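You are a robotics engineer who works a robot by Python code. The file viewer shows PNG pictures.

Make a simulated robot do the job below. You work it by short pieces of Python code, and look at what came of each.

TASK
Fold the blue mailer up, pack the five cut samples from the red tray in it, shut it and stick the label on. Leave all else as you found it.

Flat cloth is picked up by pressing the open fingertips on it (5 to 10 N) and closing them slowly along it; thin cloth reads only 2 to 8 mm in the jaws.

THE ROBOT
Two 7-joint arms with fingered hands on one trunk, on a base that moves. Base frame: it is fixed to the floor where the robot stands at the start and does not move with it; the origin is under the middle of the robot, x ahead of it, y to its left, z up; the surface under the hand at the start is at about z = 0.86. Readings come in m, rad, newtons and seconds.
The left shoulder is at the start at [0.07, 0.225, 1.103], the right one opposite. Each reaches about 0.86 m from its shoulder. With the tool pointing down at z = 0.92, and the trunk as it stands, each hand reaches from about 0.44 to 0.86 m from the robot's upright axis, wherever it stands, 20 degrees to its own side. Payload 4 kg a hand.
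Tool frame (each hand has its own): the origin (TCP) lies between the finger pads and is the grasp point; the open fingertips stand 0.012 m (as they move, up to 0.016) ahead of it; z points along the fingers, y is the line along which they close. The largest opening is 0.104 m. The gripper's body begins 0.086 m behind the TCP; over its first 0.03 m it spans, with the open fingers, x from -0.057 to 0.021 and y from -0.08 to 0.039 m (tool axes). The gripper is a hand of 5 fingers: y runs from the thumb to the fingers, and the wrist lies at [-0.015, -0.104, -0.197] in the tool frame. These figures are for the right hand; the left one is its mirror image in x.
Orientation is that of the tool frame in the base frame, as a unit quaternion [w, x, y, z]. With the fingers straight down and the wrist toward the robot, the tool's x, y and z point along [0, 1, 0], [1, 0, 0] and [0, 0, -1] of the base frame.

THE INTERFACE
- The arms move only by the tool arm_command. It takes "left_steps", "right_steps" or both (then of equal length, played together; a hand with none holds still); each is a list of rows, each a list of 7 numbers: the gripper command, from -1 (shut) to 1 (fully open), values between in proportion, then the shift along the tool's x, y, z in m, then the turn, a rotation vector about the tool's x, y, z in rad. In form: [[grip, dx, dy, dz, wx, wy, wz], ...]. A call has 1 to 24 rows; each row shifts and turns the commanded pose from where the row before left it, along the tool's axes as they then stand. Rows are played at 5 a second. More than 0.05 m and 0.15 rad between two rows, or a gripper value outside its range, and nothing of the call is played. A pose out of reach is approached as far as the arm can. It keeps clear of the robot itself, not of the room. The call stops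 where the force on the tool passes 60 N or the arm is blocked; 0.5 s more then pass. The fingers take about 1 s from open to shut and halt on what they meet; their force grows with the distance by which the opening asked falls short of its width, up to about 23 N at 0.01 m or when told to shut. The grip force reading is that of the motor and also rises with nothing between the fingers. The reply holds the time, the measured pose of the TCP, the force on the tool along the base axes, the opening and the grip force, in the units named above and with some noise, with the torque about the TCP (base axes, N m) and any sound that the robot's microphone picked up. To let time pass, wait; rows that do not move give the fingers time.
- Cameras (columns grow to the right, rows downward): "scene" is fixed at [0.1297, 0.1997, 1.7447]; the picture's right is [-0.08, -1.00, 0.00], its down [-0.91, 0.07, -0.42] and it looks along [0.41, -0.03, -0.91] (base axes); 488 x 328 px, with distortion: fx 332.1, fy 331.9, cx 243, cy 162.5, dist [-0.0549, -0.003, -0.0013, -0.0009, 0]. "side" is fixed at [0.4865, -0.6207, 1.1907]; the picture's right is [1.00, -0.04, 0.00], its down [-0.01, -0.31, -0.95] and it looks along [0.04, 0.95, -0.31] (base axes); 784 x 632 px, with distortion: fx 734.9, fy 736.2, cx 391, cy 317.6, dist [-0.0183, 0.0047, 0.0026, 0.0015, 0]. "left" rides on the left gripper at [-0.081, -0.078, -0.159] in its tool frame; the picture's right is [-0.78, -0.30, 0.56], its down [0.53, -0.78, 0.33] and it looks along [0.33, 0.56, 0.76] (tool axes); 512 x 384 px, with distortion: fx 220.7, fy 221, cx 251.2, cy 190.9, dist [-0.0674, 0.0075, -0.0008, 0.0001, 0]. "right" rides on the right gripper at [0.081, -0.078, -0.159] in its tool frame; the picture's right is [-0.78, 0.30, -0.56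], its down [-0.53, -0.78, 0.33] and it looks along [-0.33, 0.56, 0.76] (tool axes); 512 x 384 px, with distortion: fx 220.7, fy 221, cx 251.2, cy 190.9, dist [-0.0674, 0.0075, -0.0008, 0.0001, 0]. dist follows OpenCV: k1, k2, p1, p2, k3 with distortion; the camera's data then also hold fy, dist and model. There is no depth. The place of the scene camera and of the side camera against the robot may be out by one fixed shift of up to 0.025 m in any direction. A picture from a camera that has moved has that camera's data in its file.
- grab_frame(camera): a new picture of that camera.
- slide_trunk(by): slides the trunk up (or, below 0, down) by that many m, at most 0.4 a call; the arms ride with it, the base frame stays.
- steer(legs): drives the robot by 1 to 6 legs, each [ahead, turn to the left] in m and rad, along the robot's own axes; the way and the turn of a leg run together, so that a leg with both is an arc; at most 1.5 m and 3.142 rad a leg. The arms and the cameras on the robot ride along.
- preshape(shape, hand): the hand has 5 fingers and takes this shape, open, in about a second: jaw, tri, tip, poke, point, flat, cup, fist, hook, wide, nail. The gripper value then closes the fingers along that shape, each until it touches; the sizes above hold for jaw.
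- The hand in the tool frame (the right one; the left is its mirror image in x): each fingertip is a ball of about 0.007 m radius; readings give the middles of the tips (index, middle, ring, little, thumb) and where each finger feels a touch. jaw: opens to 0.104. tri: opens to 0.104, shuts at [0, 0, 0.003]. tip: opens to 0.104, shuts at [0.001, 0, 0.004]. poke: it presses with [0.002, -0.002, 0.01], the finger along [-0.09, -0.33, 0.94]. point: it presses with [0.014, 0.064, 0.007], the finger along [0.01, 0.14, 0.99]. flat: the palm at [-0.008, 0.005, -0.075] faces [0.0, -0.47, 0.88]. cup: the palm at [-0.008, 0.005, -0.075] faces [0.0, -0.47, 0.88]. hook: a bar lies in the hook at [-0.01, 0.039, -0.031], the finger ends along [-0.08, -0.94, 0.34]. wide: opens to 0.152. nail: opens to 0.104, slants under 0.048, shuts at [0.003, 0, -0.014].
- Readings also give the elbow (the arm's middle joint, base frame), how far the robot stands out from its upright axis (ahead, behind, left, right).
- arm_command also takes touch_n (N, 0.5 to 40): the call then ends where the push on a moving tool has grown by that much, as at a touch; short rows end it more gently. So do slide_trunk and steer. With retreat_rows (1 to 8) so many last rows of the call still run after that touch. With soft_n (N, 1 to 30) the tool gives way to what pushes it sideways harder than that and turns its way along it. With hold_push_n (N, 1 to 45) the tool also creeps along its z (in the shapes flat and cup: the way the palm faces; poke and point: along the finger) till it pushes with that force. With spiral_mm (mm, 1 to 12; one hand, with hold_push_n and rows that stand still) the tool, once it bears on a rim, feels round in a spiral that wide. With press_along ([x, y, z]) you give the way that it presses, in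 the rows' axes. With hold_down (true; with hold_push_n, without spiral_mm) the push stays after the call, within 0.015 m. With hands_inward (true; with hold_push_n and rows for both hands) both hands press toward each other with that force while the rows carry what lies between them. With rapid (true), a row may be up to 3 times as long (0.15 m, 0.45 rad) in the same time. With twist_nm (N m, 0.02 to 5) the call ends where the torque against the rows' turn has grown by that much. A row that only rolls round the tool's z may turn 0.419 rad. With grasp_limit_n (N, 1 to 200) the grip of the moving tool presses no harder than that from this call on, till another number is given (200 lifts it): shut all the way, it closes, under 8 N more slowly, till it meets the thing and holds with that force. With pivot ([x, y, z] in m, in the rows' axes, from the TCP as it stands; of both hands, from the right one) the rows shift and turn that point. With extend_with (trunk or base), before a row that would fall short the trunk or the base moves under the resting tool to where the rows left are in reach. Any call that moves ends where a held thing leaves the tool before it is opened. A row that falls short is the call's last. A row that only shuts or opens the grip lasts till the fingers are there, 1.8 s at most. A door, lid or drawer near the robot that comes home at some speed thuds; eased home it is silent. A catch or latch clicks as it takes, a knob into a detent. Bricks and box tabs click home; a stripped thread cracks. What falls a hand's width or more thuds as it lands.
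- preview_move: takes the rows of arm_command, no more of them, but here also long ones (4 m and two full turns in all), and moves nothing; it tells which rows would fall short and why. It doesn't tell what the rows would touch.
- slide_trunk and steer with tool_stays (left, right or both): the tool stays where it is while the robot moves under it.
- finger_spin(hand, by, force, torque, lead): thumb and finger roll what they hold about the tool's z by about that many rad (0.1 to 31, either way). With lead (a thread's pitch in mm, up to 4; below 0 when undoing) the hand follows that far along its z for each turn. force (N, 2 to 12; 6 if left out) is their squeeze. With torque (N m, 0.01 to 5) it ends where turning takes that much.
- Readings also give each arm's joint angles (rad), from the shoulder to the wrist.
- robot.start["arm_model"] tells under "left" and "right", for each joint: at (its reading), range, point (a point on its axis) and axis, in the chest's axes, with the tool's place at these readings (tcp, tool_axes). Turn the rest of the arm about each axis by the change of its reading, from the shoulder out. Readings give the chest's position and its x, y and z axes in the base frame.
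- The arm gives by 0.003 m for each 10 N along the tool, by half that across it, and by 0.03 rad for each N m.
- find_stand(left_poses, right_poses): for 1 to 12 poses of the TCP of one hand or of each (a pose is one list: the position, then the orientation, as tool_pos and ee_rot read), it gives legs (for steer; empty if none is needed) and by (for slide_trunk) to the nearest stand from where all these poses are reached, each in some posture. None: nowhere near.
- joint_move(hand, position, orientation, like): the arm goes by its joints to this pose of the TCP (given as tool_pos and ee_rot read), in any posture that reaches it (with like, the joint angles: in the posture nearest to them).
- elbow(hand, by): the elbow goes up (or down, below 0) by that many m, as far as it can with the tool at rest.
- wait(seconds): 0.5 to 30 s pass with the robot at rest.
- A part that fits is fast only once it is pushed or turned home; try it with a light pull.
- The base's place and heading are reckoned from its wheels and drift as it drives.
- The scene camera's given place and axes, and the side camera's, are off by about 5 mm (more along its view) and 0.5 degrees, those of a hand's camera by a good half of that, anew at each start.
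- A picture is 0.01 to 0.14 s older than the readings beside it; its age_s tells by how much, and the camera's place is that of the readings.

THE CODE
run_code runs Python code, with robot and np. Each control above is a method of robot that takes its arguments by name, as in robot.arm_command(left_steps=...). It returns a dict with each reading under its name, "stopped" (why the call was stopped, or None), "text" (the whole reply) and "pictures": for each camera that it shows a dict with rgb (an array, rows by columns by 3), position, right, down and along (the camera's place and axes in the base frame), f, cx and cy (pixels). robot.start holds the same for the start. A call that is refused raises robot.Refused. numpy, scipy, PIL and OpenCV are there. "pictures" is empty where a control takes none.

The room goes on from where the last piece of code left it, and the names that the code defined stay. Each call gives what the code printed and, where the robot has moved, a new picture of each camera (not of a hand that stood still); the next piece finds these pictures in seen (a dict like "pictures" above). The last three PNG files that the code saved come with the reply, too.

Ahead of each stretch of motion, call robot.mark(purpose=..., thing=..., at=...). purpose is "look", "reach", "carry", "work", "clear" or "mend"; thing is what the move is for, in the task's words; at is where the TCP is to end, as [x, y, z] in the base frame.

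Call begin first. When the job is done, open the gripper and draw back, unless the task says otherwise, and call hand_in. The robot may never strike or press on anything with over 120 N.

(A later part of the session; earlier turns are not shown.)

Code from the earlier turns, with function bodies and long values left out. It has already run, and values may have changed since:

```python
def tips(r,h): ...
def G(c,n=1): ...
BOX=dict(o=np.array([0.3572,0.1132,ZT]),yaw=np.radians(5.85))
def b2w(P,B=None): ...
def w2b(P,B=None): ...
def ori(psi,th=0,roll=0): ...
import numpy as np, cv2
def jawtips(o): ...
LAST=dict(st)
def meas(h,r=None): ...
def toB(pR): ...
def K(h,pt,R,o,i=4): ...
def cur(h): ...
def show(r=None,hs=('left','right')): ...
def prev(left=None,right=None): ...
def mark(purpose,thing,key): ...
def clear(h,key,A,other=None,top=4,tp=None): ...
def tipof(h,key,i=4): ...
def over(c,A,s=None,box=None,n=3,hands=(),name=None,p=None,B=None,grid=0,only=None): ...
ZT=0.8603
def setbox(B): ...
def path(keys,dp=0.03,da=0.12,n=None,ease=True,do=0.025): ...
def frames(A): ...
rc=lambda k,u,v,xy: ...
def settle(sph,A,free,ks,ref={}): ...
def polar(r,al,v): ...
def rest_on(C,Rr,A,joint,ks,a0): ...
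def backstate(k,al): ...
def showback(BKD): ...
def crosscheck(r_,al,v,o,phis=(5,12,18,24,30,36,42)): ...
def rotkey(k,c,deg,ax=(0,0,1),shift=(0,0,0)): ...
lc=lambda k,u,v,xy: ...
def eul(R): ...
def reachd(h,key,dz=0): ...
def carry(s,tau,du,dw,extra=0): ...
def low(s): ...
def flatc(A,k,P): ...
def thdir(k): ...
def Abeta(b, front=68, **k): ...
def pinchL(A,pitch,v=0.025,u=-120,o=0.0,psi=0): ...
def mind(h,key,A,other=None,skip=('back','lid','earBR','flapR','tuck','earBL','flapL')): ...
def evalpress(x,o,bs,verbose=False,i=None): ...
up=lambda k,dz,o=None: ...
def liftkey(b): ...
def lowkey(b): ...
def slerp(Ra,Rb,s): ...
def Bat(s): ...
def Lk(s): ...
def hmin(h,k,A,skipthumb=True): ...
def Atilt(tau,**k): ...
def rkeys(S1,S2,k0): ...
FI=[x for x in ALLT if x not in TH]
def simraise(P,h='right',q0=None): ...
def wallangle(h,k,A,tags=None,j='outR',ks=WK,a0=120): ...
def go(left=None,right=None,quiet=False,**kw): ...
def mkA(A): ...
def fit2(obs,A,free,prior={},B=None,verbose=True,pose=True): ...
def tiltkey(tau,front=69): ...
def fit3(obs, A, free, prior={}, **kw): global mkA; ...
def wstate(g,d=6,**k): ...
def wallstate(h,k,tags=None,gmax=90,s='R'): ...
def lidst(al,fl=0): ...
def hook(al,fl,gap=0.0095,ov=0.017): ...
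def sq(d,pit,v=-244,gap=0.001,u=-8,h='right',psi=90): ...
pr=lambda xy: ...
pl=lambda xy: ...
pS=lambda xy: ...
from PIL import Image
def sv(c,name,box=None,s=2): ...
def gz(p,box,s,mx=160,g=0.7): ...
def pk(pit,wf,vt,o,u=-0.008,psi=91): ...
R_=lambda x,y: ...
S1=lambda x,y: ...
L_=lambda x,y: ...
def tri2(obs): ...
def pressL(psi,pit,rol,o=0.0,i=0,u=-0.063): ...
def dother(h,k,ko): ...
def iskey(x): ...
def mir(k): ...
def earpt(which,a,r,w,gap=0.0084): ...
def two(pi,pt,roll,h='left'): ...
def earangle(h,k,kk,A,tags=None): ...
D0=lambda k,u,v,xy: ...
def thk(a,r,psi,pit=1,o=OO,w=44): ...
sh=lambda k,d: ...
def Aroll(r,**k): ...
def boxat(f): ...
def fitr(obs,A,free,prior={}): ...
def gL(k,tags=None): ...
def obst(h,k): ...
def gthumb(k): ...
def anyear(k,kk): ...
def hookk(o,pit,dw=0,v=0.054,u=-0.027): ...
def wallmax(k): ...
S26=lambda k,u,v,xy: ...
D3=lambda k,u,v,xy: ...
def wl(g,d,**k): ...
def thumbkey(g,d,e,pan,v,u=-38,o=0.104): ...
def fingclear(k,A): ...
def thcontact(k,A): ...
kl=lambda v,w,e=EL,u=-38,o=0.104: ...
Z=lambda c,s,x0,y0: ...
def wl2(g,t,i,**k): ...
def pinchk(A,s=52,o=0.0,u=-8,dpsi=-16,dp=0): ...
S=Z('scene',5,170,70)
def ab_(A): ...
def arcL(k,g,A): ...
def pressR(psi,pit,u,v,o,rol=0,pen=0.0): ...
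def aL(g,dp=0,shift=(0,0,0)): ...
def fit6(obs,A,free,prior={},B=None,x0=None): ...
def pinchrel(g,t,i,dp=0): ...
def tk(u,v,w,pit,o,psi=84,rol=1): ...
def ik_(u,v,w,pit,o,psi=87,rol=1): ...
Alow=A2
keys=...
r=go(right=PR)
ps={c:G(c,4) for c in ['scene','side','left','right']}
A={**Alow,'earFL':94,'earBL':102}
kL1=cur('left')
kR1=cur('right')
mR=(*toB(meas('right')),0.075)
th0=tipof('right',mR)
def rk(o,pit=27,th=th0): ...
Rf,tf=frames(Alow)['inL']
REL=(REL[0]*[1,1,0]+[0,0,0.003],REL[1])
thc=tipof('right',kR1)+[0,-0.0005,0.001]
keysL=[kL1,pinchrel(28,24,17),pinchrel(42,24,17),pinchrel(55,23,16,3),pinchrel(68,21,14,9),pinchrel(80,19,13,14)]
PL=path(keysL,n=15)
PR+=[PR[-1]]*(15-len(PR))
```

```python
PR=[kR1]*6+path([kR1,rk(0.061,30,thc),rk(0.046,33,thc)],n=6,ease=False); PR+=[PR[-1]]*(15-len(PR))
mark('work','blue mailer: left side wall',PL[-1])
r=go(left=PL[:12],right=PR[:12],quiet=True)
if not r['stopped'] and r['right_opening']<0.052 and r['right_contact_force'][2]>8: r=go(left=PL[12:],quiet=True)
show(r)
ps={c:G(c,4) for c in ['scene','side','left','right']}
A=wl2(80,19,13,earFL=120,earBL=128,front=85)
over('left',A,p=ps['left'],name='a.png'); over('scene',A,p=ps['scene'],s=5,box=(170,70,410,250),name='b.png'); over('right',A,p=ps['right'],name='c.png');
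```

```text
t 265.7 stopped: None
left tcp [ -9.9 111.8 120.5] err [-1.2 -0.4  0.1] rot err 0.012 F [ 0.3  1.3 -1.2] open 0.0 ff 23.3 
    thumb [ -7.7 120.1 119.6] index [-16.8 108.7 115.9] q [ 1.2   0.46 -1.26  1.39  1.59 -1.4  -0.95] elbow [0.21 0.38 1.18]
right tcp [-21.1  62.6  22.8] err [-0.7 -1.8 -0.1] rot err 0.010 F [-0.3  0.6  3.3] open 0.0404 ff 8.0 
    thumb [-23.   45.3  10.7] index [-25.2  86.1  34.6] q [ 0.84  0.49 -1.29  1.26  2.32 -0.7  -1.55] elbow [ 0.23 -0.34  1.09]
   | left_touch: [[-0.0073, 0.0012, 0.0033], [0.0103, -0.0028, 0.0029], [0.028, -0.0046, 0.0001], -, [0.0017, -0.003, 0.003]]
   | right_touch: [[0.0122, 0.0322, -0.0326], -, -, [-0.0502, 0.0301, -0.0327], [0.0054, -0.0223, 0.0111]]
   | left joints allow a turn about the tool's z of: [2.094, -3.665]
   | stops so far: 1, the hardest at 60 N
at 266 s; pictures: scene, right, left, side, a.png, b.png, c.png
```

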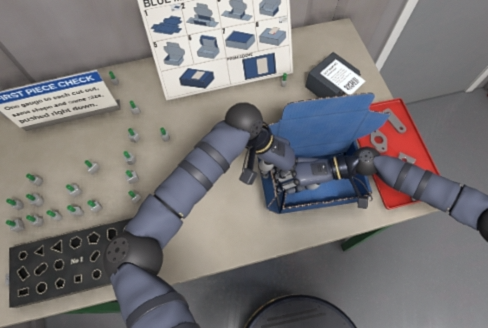

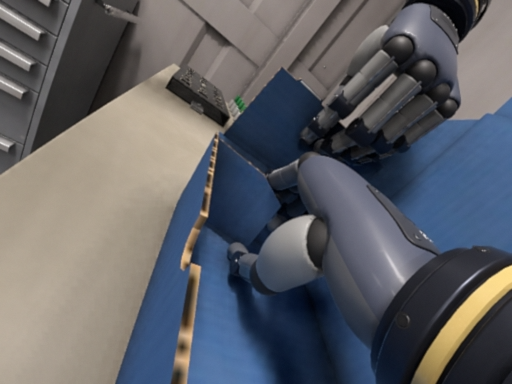

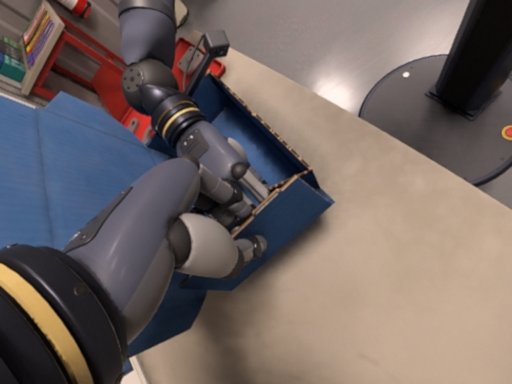

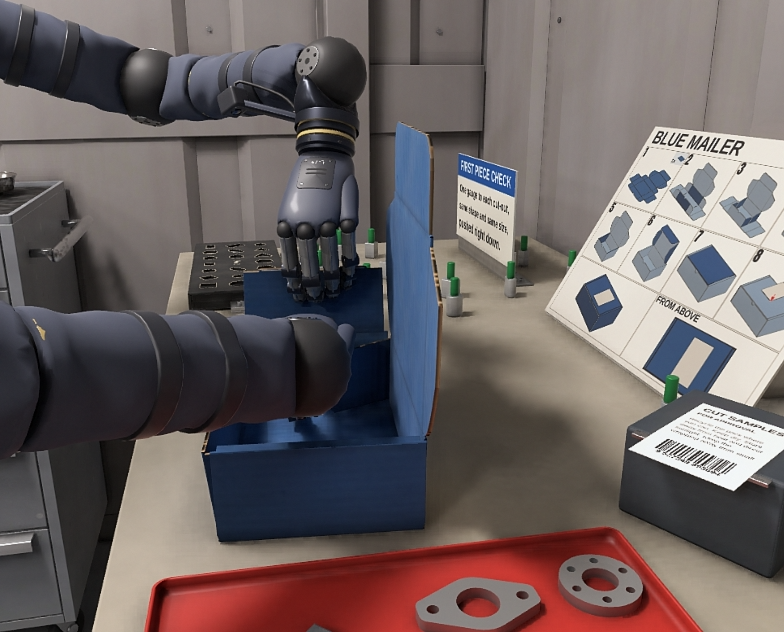

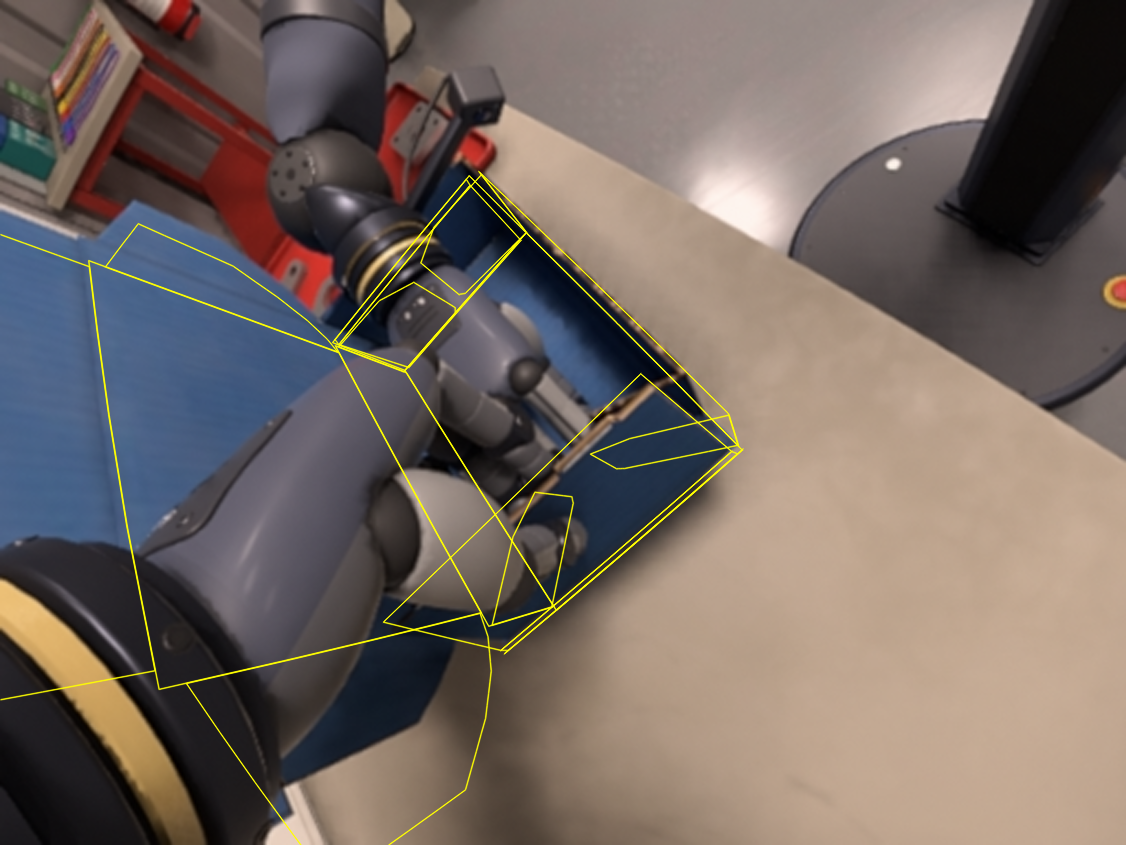

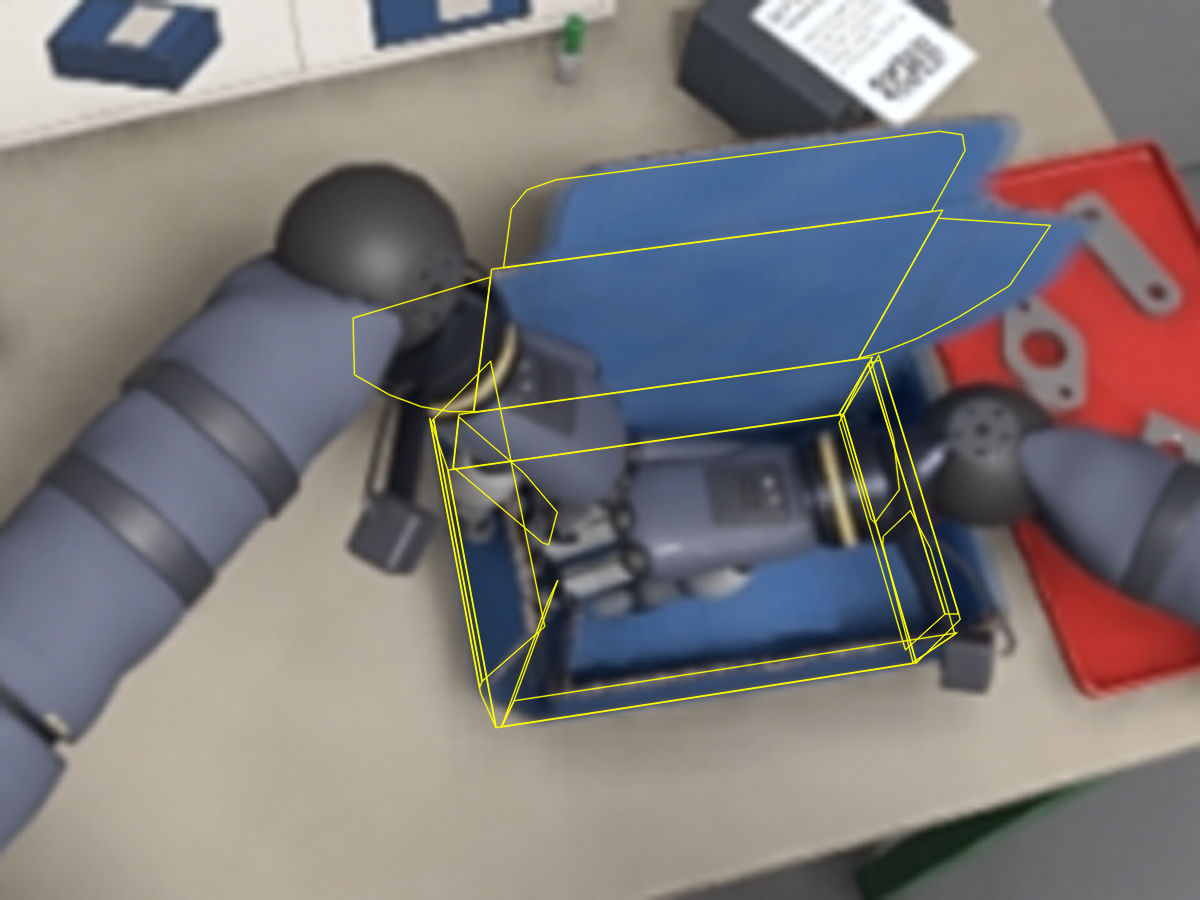

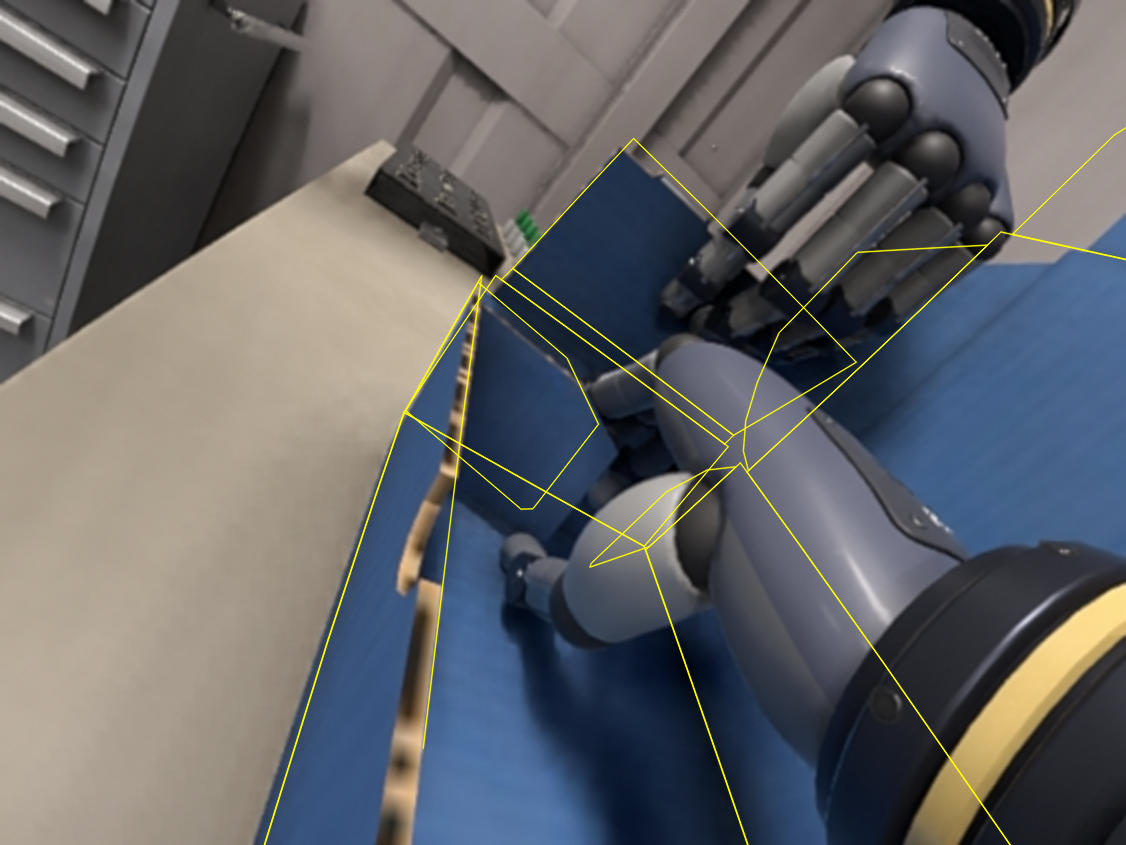

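```python
sv('side','a.png',(180,100,540,620),2.4); sv('scene','b.png',(170,70,410,250),5); Image.fromarray(gz(ps['left'],(0,0,512,384),2.2,200,0.75)).save('c.png')
print(LAST['right_fingertips'], np.round(jawtips(0.046),4))
```

```text
[[0.0055, 0.0259, 0.0026], [-0.0111, 0.0264, 0.0032], [-0.0267, 0.0245, 0.0], [-0.0423, 0.0304, -0.0131], [0.0008, -0.0212, 0.0009]] [[ 0.006   0.03    0.0036]
 [-0.011   0.03    0.004 ]
 [-0.0274  0.031   0.    ]
 [-0.0424  0.0308 -0.0151]
 [ 0.     -0.03    0.0026]]
at 266 s; pictures: a.png, b.png, c.png
```

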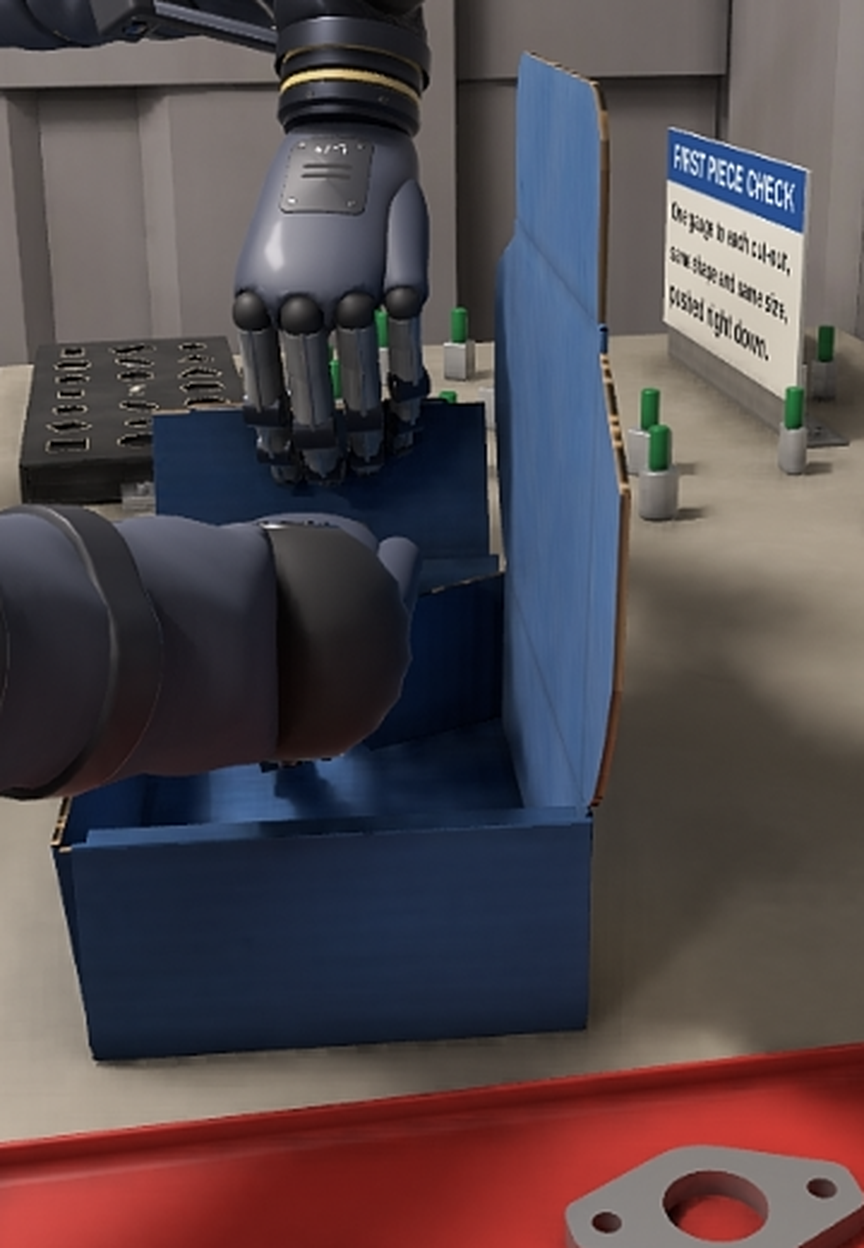

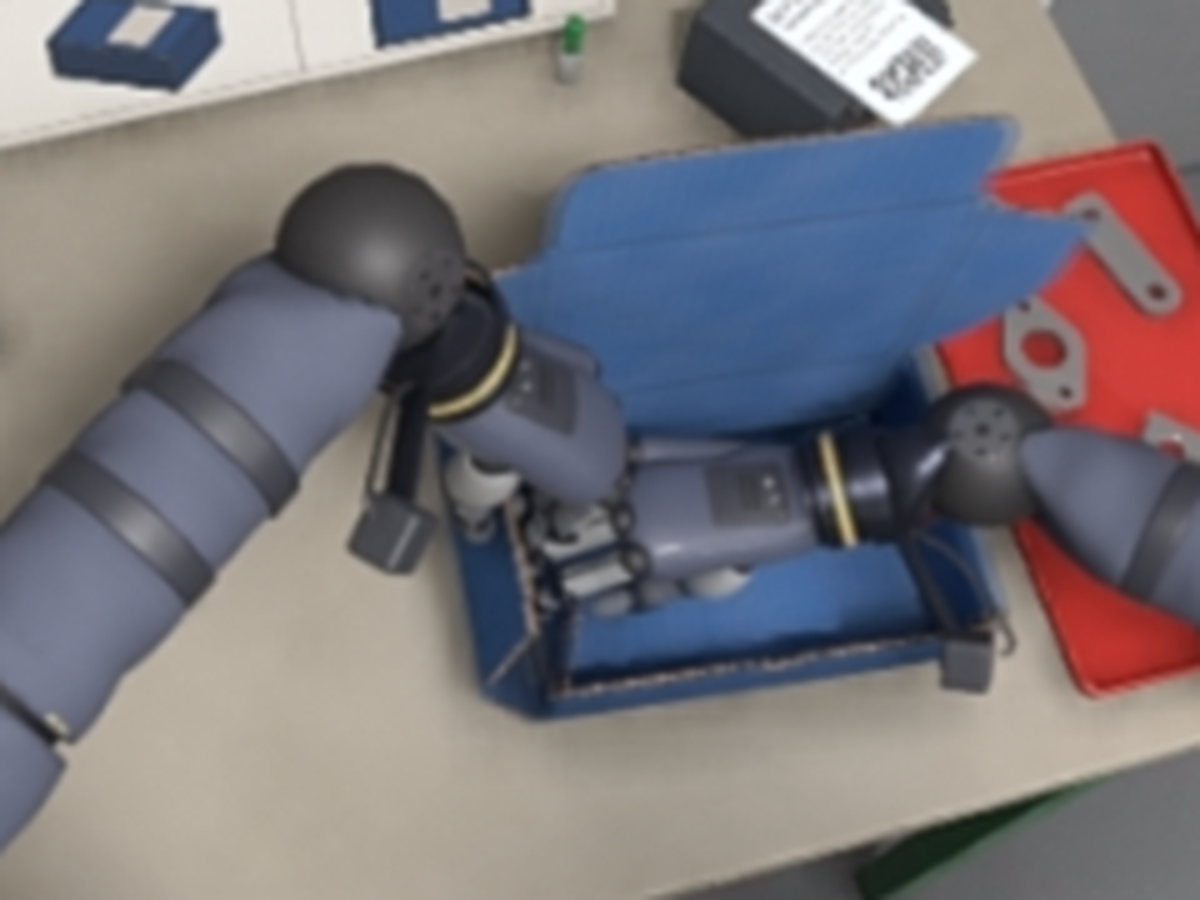

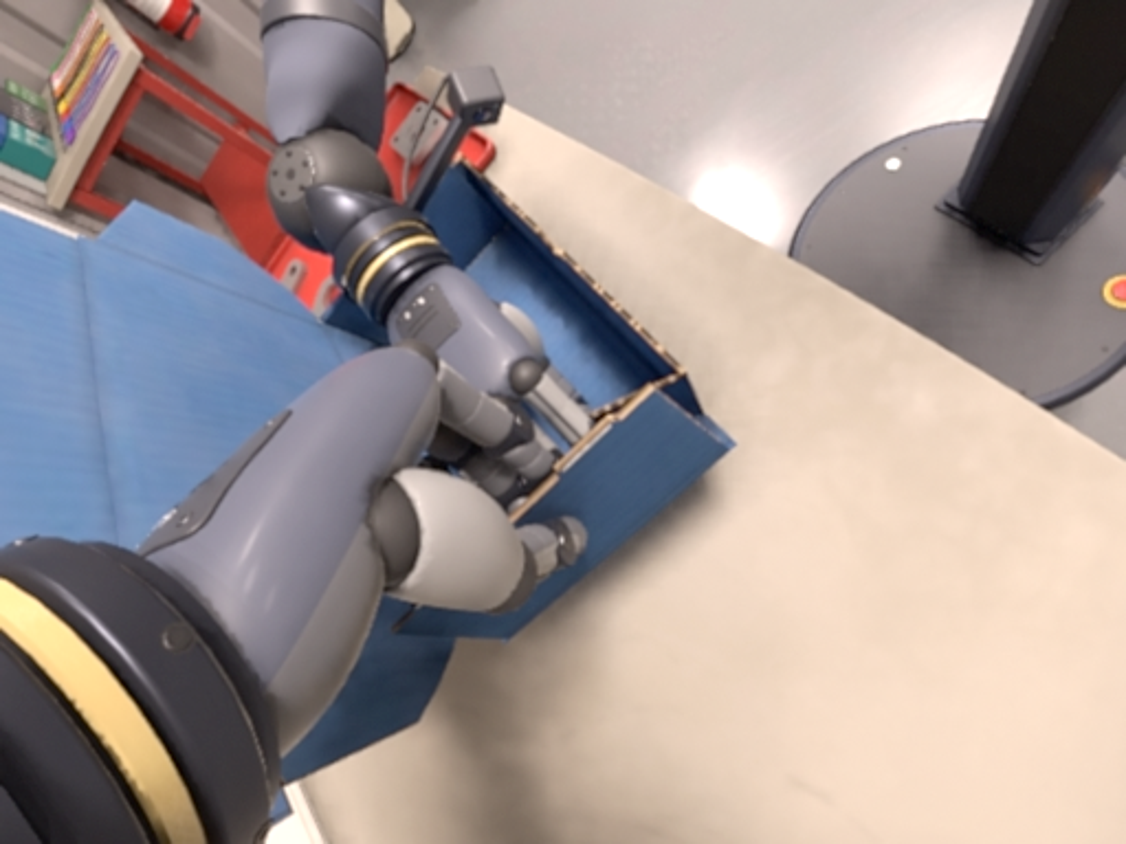

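```python
zs2=Z('side',2.4,180,100)
obs=[zs2('outR',77,-192,(591,821)),zs2('outR',-77,-192,(73,845)),zs2('base',-77,-118,(94,1058)),zs2('base',77,-118,(587,1026)),zs2('front',-150,-115,(56,848)),zs2('back',150,115,(503,574)),zs2('flapR',271,-171,(625,488)),zs2('inL',-70,268.5,(154,412)),zs2('inL',70,268.5,(484,402)),zs2('outL',77,192,(497,556)),
 S('outL',-77,192,(484,692)),S('base',-77,118,(535,720)),S('front',-150,115,(560,693)),S('flapR',271,-171,(1088,222)),
 lc('outL',-77,192,(734,446)),lc('inL',-70,268.5,(656,390)),lc('inL',70,268.5,(395,630)),lc('outL',77,192,(510,638)),lc('front',-150,115,(683,373)),lc('front',-150,-115,(465,163)),lc('flapL',213,171,(419,720)),
 rc('front',-150,115,(478,300)),rc('earFL',-132,187,(618,450)),rc('inL',-70,268.5,(622,150))]
A2,Rb,tb,xb=fit6(obs,wl2(62,22,16,earFL=105,earBL=115,front=85),['front','back','lid','outL','topL','inL','earFL'],prior={'topL':(24,6)},x0=[0,-25,0,0.5,0.1,1])
print(ab_(A2))
```

```text
{'front': 85.2, 'back': 90.8, 'lid': -1.8, 'outL': 62.6, 'topL': 25.5, 'inL': 15.1, 'earFL': 107.2} o [ 0.4368 -0.0172  0.8605] yaw 3.70 roll -0.17 pitch -0.35 res [-1.6 -1.4  0.5  0.8  0.2  0.9 -0.6  0.3 -0.3 -0.7  0.3 -2.6  0.1  1.  -0.1  1.5 -0.3  0.8  0.2 -0.   1.1  0.3  1.8 -0.4  1.1 -0.5  3.  -1.2  0.1 -1.1 -0.4  0.1 -0.1
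  1.4 -2.7  1.3  1.4  0.9 -2.4 -4.   4.8  0.3  1.1 -1.3  0.5  0.  -0.2  0.   0.2 -0.8]
103.21451557504967
at 266 s; pictures: none, as the robot has not moved
```

```python
setbox(dict(o=np.array([tb[0],tb[1],ZT]),yaw=BOX['yaw']+np.radians(xb[-4]))); Ac=dict(A2)
kL1=cur('left'); kR1=cur('right')
Rf,tf=frames(Ac)['inL']; pm,Rm=toB(meas('left')); print('now',Rf.T@(pm-tf)*1e3,eul(Rf.T@Rm),' old REL',REL[0]*1e3,eul(REL[1]))
print(np.round(kL1[0]*1e3),eul(kL1[1]),np.round(kR1[0]*1e3),eul(kR1[1]),np.round(w2b(tips(LAST,'right'))*1e3))
REL=(np.array([-0.0087,0.2425,0.002]),REL[1])
Dv=50
def rk2(v,w,o,pit=33,u=-23): return K('right',np.array([u,v,w])/1e3,ori(87,pit,1),o,4)
kF=rk2(39,10.5,0.056)
print('final right',[np.round(tipof('right',kF,i)*1e3) for i in range(5)],earangle('right',kF,'earFL',Ac,FI),earangle('right',kF,'earBL',Ac,FI),clear('right',kF,wl2(82,20,14,earFL=160,earBL=160),top=6))
print([(g,t+i,dp,round(dother('left',pinchrel(g,t,i,dp),kF)[0]*1e3)) for g,t,i,dp in [(75,22,16,12),(80,19,13,14),(84,19,13,16),(84,17,11,16)]])
for o in [0.07,0.085,0.104]:
  for pit in [33,30]:
    k=rk2(39,10.5,o,pit)
    print(o,pit,[np.round(tipof('right',k,i)*1e3) for i in (0,1,2,3)],earangle('right',k,'earFL',Ac,FI)[0],earangle('right',k,'earBL',Ac,FI)[0],[(g,round(dother('left',pinchrel(g,25,17),k)[0]*1e3),round(dother('left',pinchrel(g,25,17),sh(k,(0,-5,12)))[0]*1e3)) for g in (40,45,50)])
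```

```text
now [-11.2395 247.2368   3.7841] [-88.9  91.7  11.4]  old REL [ -8.7267 241.8878   3.    ] [-90.1  86.9  11.5]
[-10. 139. 120.] [-101.2  -10.9   -1.7] [-22.  92.  23.] [87.2 33.   1. ] [[-26. 113.  35.]
 [-10. 113.  34.]
 [  6. 109.  36.]
 [ 21. 106.  49.]
 [-24.  72.  11.]]
final right [array([-25.,  98.,  48.]), array([-8., 98., 47.]), array([ 8., 96., 51.]), array([23., 86., 63.]), array([-23.,  39.,  11.])] (np.float64(119.0), np.str_('index2')) (np.float64(126.0), np.str_('little3')) base/thumb3 -2 table/thumb3 0 base/thumb2 13 outL/index3 15 outL/middle2 17 inL/middle1 17
[(75, 38, 12, 11), (80, 32, 14, 10), (84, 32, 16, 5), (84, 28, 16, 9)]
0.07 33 [array([-24., 110.,  56.]), array([ -8., 110.,  55.]), array([  9., 107.,  58.]), array([24., 96., 71.])] 107.0 114.0 [(40, 43, 42), (45, 35, 33), (50, 27, 24)]
0.07 30 [array([-24., 112.,  52.]), array([ -7., 112.,  51.]), array([  9., 110.,  55.]), array([ 24., 100.,  68.])] 106.0 114.0 [(40, 40, 40), (45, 33, 31), (50, 25, 22)]
0.085 33 [array([-24., 123.,  64.]), array([ -7., 122.,  63.]), array([ 10., 120.,  66.]), array([ 25., 108.,  80.])] 93.0 87.0 [(40, 33, 32), (45, 25, 23), (50, 17, 14)]
0.085 30 [array([-24., 125.,  59.]), array([ -7., 125.,  58.]), array([ 10., 123.,  62.]), array([ 25., 111.,  76.])] 91.0 89.0 [(40, 30, 30), (45, 22, 21), (50, 15, 12)]
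0.104 33 [array([-23., 139.,  74.]), array([ -6., 138.,  73.]), array([ 11., 136.,  76.]), array([ 26., 122.,  91.])] -5 -5 [(40, 17, 16), (45, 12, 9), (50, 5, 2)]
0.104 30 [array([-23., 142.,  69.]), array([ -6., 141.,  68.]), array([ 11., 139.,  71.]), array([ 26., 127.,  86.])] 72.0 -5 [(40, 17, 15), (45, 11, 8), (50, 3, 0)]
at 266 s; pictures: none, as the robot has not moved
```

```python
REL=(np.array([-0.010,0.2445,0.0025]),REL[1])
kend=sh(pinchrel(17,24,16),(0,Dv,0))
keysL=[kL1,pinchrel(50,24,16,4),pinchrel(36,24,16),sh(pinchrel(24,24,16),(0,6,0)),sh(pinchrel(18,24,16),(0,25,0)),kend]
PL=path(keysL,dp=0.016,da=0.1); n=len(PL)
for i,a in enumerate(PL): print(i,np.round(a[0]*1e3),eul(a[1]))
r0=rk2(72,11,0.046); r0=(kR1[0],kR1[1],0.046)
PR=[kR1]*4+path([kR1,rk2(71,16,0.056),rk2(78,16,0.056),rk2(39+Dv,16,0.056)],n=n-4)
PR+=[rk2(39+Dv,11,0.056),rk2(39+Dv,6.5,0.056),rk2(39+Dv,4,0.056)]; PL+=[PL[-1]]*3
for i,(a,b) in enumerate(zip(PL,PR)): print(i,'R',np.round(tipof('right',b,0)*1e3),np.round(tipof('right',b)*1e3),'%.0f'%(b[2]*1e3),'d %.0f'%(dother('left',a,b)[0]*1e3))
mark('mend','blue mailer: draw it clear of the tray and hold it down',PL[-1])
r=go(left=PL,right=PR)
B0=dict(o=b2w([0,Dv/1e3,0]),yaw=BOX['yaw'])
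ps={c:G(c,4) for c in ['scene','side','left','right']}
A=wl2(17,24,16,earFL=119,earBL=126,front=85)
over('side',A,p=ps['side'],s=2.4,box=(180,100,540,620),name='a.png',B=B0); over('scene',A,p=ps['scene'],s=5,box=(170,70,410,250),name='b.png',B=B0); over('right',A,p=ps['right'],name='c.png',B=B0);
```

```text
0 [-10. 145. 119.] [-101.3   -8.2   -1.2]
1 [-10. 157. 114.] [-101.5   -2.9   -0.1]
2 [-10. 170. 108.] [-101.5    2.4    1. ]
3 [-10. 183. 101.] [-101.3    7.4    2. ]
4 [-10. 195.  93.] [-101.1   12.6    3. ]
5 [-10. 205.  85.] [-100.8   17.9    4. ]
6 [-10. 217.  77.] [-100.4   23.     5. ]
7 [-10. 231.  71.] [-100.    26.8    5.7]
8 [-10. 245.  68.] [-99.8  28.6   6. ]
9 [-10. 260.  67.] [-99.8  29.3   6.1]
10 [-10. 268.  66.] [-99.8  29.4   6.1]
0 R [-26. 119.  36.] [-23.  68.   4.] 46 d 22
1 R [-26. 119.  36.] [-23.  68.   4.] 46 d 28
2 R [-26. 119.  36.] [-23.  68.   4.] 46 d 33
3 R [-26. 119.  36.] [-23.  68.   4.] 46 d 40
4 R [-26. 120.  40.] [-23.  67.   7.] 48 d 46
5 R [-26. 123.  47.] [-23.  67.  11.] 52 d 51
6 R [-25. 128.  52.] [-23.  69.  15.] 55 d 57
7 R [-25. 134.  53.] [-23.  74.  16.] 56 d 64
8 R [-25. 140.  53.] [-23.  80.  16.] 56 d 73
9 R [-25. 146.  53.] [-23.  86.  16.] 56 d 82
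10 R [-25. 148.  53.] [-23.  89.  16.] 56 d 87
11 R [-25. 148.  48.] [-23.  89.  11.] 56 d 87
12 R [-25. 148.  44.] [-23.  89.   6.] 56 d 88
13 R [-25. 148.  41.] [-23.  89.   4.] 56 d 89
t 269.3 stopped: None
left tcp [-10.4 267.9  66.1] err [-0.4 -0.  -0.3] rot err 0.011 F [-0.3  0.3  1. ] open 0.0 ff 22.9 
    thumb [ -7.6 273.8  59.2] index [-17.3 262.6  64.6] q [ 0.84  0.67 -0.9   0.97  2.19 -1.5  -1.86] elbow [0.13 0.44 1.12]
right tcp [-20.4 113.8  31.2] err [ 0.8 -3.2  6.1] rot err 0.008 F [ 0.1 -4.2 15.5] open 0.0536 ff 0.0 
    thumb [-22.3  88.9  11.8] index [-25.4 145.2  47. ] q [ 0.85  0.44 -1.29  1.26  2.28 -0.66 -1.5 ] elbow [ 0.23 -0.32  1.09]
   | left_touch: [[-0.0057, 0.0008, 0.0036], [0.0101, -0.0032, 0.0029], [0.026, -0.0057, 0.0002], -, [0.0012, -0.0048, 0.0019]]
   | right_touch: [[0.0119, 0.0359, -0.0173], -, -, [-0.0476, 0.0343, -0.0197], [0.0044, -0.0351, 0.012]]
   | left joints allow a turn about the tool's z of: [1.396, -1.222]
   | right joints allow a turn about the tool's z of: [1.047, -1.92]
   | stops so far: 1, the hardest at 60 N
at 269 s; pictures: scene, right, left, side, a.png, b.png, c.png
```

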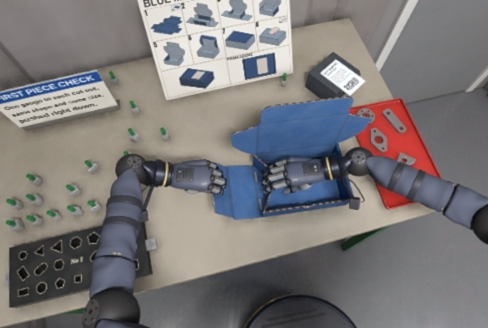

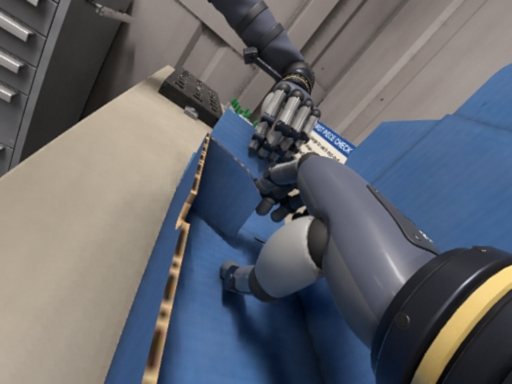

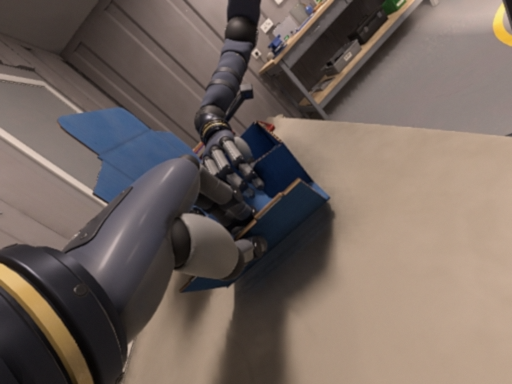

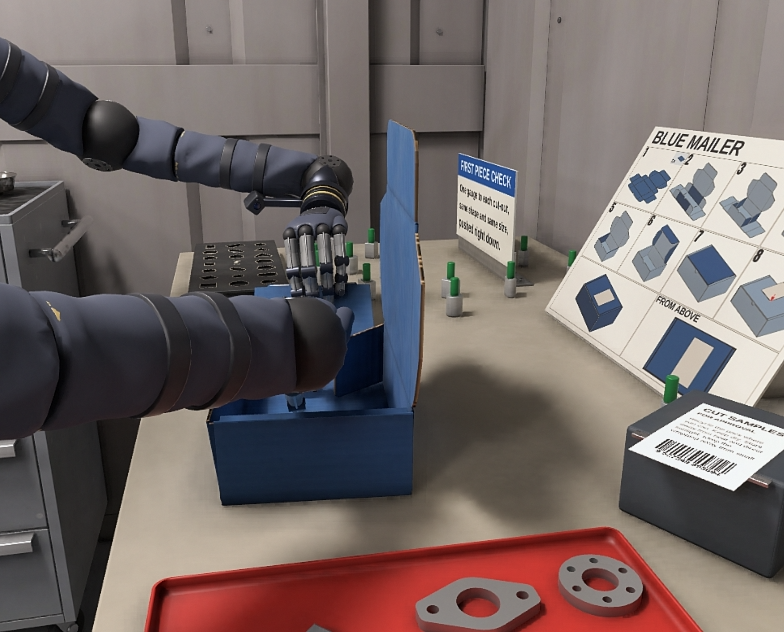

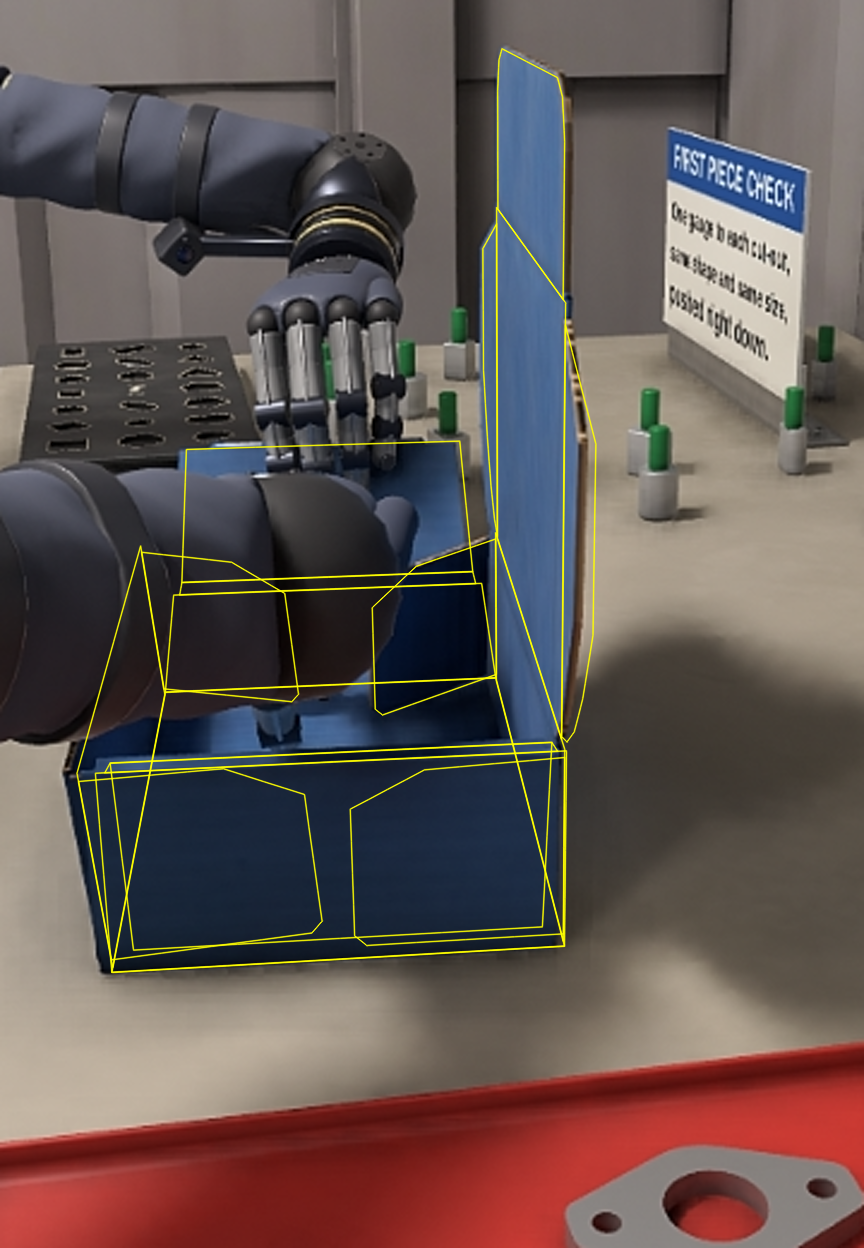

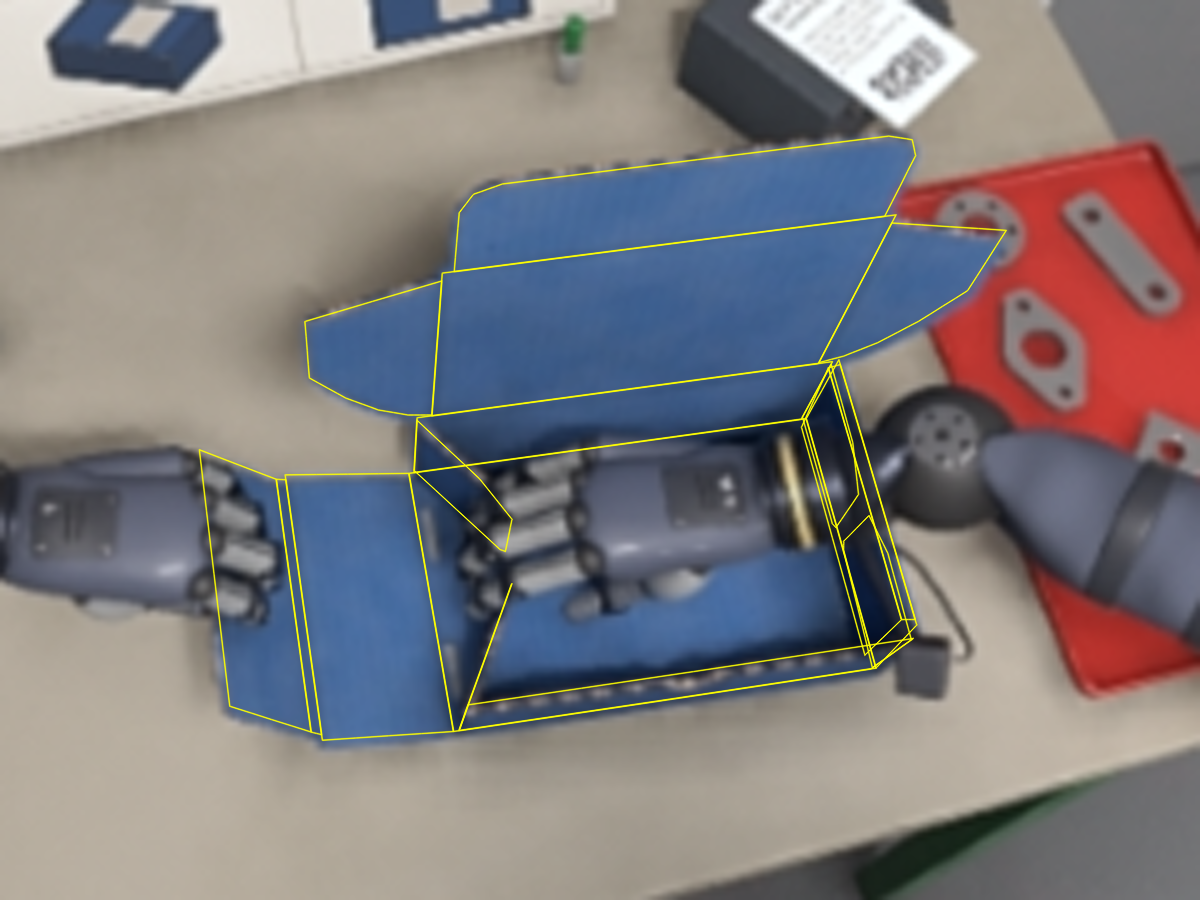

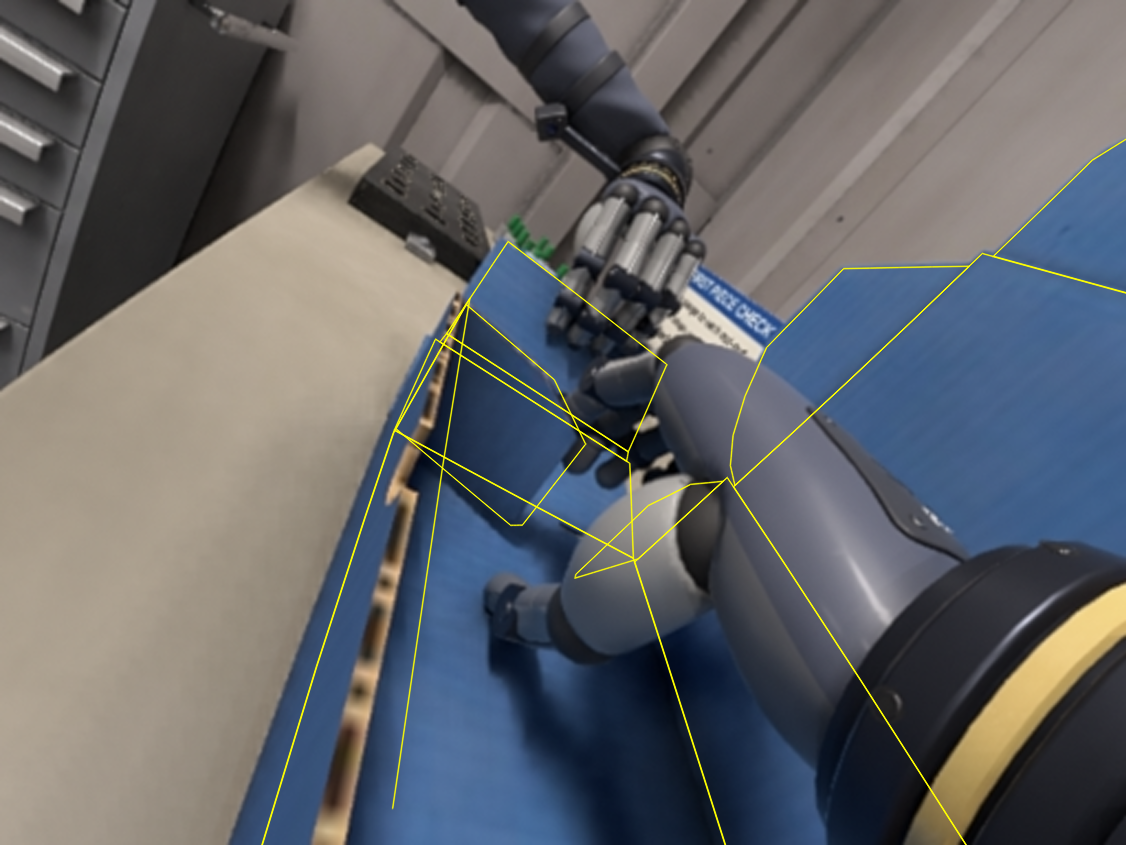

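```python
obs=[zs2('outR',77,-192,(559,750)),zs2('base',-77,-118,(102,970)),zs2('base',77,-118,(560,945)),zs2('front',-150,-115,(68,774)),zs2('back',150,115,(491,537)),zs2('flapR',271,-171,(584,438)),zs2('inL',-70,268.5,(181,451)),zs2('inL',70,268.5,(456,442)),
 S('outL',-77,192,(320,745)),S('front',-150,115,(468,708)),S('flapR',271,-171,(1005,234)),S('flapL',271,171,(304,322)),S('inL',-70,268.5,(224,710)),S('outL',77,192,(282,480)),
 rc('front',-150,115,(459,295)),rc('inL',-70,268.5,(500,238)),rc('flapL',271,171,(843,268)),rc('outL',-77,192,(426,335))]
A2,B2=fit2(obs,A,['front','back','lid','outL','topL','inL'],prior={'topL':(24,5)},B=B0)
setbox(B2); Alow=A2
kL1=cur('left'); kR1=cur('right'); mR=(*toB(meas('right')),0.054)
Rf,tf=frames(Alow)['inL']; print('rel',Rf.T@(kL1[0]-tf)*1e3,eul(Rf.T@kL1[1]))
RELr=Rf.T@(kL1[0]-tf); REL=(np.array([RELr[0],0.2445,0.0025]),REL[1])
keysL=[kL1,pinchrel(28,24,17),pinchrel(42,24,17),pinchrel(55,23,16,3),pinchrel(69,21,14,9),pinchrel(82,18,12,14)]
PL=path(keysL,dp=0.014,da=0.1); print(len(PL),[round(dother('left',a,mR)[0]*1e3) for a in PL],np.round(PL[-1][0]*1e3),eul(PL[-1][1]))
```

```text
{'front': 84.7, 'back': 89.5, 'lid': 0.7, 'outL': 16.7, 'topL': 24.2, 'inL': 14.4} o [0.4309 0.0329 0.8603] yaw 3.71 res [-0.4  0.1  0.7  0.7 -1.5  0.1 -0.3 -0.5 -0.  -2.1  1.1  2.2  0.  -0.  -0.9  0.2  0.3 -0.  -0.   0.5  0.3  0.   0.   0.7  0.3  0.5  0.5 -0.2  1.8 -0.9  1.2  0.8 -1.3
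 -1.3  2.1  0.6  0. ]
rel [ -7.3791 244.4693   4.5873] [-90.5  85.2  11.5]
11 [88, 82, 75, 66, 56, 47, 38, 30, 23, 16, 12] [ -7. 109. 123.] [-101.4  -10.9   -1.7]
at 269 s; pictures: none, as the robot has not moved
```

```python
mark('work','blue mailer: left side wall',PL[-1])
r=go(left=PL,quiet=True); show(r)
ps={c:G(c,4) for c in ['scene','side','left','right']}
A=wl2(82,18,12,earFL=120,earBL=128,front=85)
over('left',A,p=ps['left'],name='a.png'); over('scene',A,p=ps['scene'],s=5,box=(170,70,410,250),name='b.png'); over('right',A,p=ps['right'],name='c.png');
```

```text
t 272.0 stopped: None
left tcp [ -7.7 109.7 123.7] err [-0.3  0.7  0.4] rot err 0.013 F [-0.8  1.6 -1.6] open 0.0 ff 22.9 
    thumb [ -5.  118.3 122.4] index [-13.5 107.2 119.2] q [ 1.19  0.5  -1.24  1.4   1.6  -1.42 -0.98] elbow [0.2  0.39 1.18]
right tcp [-18.7  65.9  26.5] err [-0.2 -0.6  1.4] rot err 0.007 F [ 0.1 -1.3  6.9] open 0.0393 ff 0.7 
    thumb [-20.1  46.5  12.2] index [-23.5  90.2  37.8] q [ 0.84  0.44 -1.29  1.25  2.28 -0.66 -1.52] elbow [ 0.23 -0.32  1.08]
   | left_touch: [[-0.0061, 0.0015, 0.0027], [0.0097, -0.002, 0.0015], [0.0266, -0.0054, -0.0008], -, [0.0012, -0.005, 0.0031]]
   | right_touch: [[0.0124, 0.0317, -0.0253], -, -, [-0.0478, 0.035, -0.0233], [0.0048, -0.0252, 0.011]]
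   | left joints allow a turn about the tool's z of: [2.094, -3.665]
   | stops so far: 1, the hardest at 60 N
at 272 s; pictures: scene, right, left, side, a.png, b.png, c.png
```

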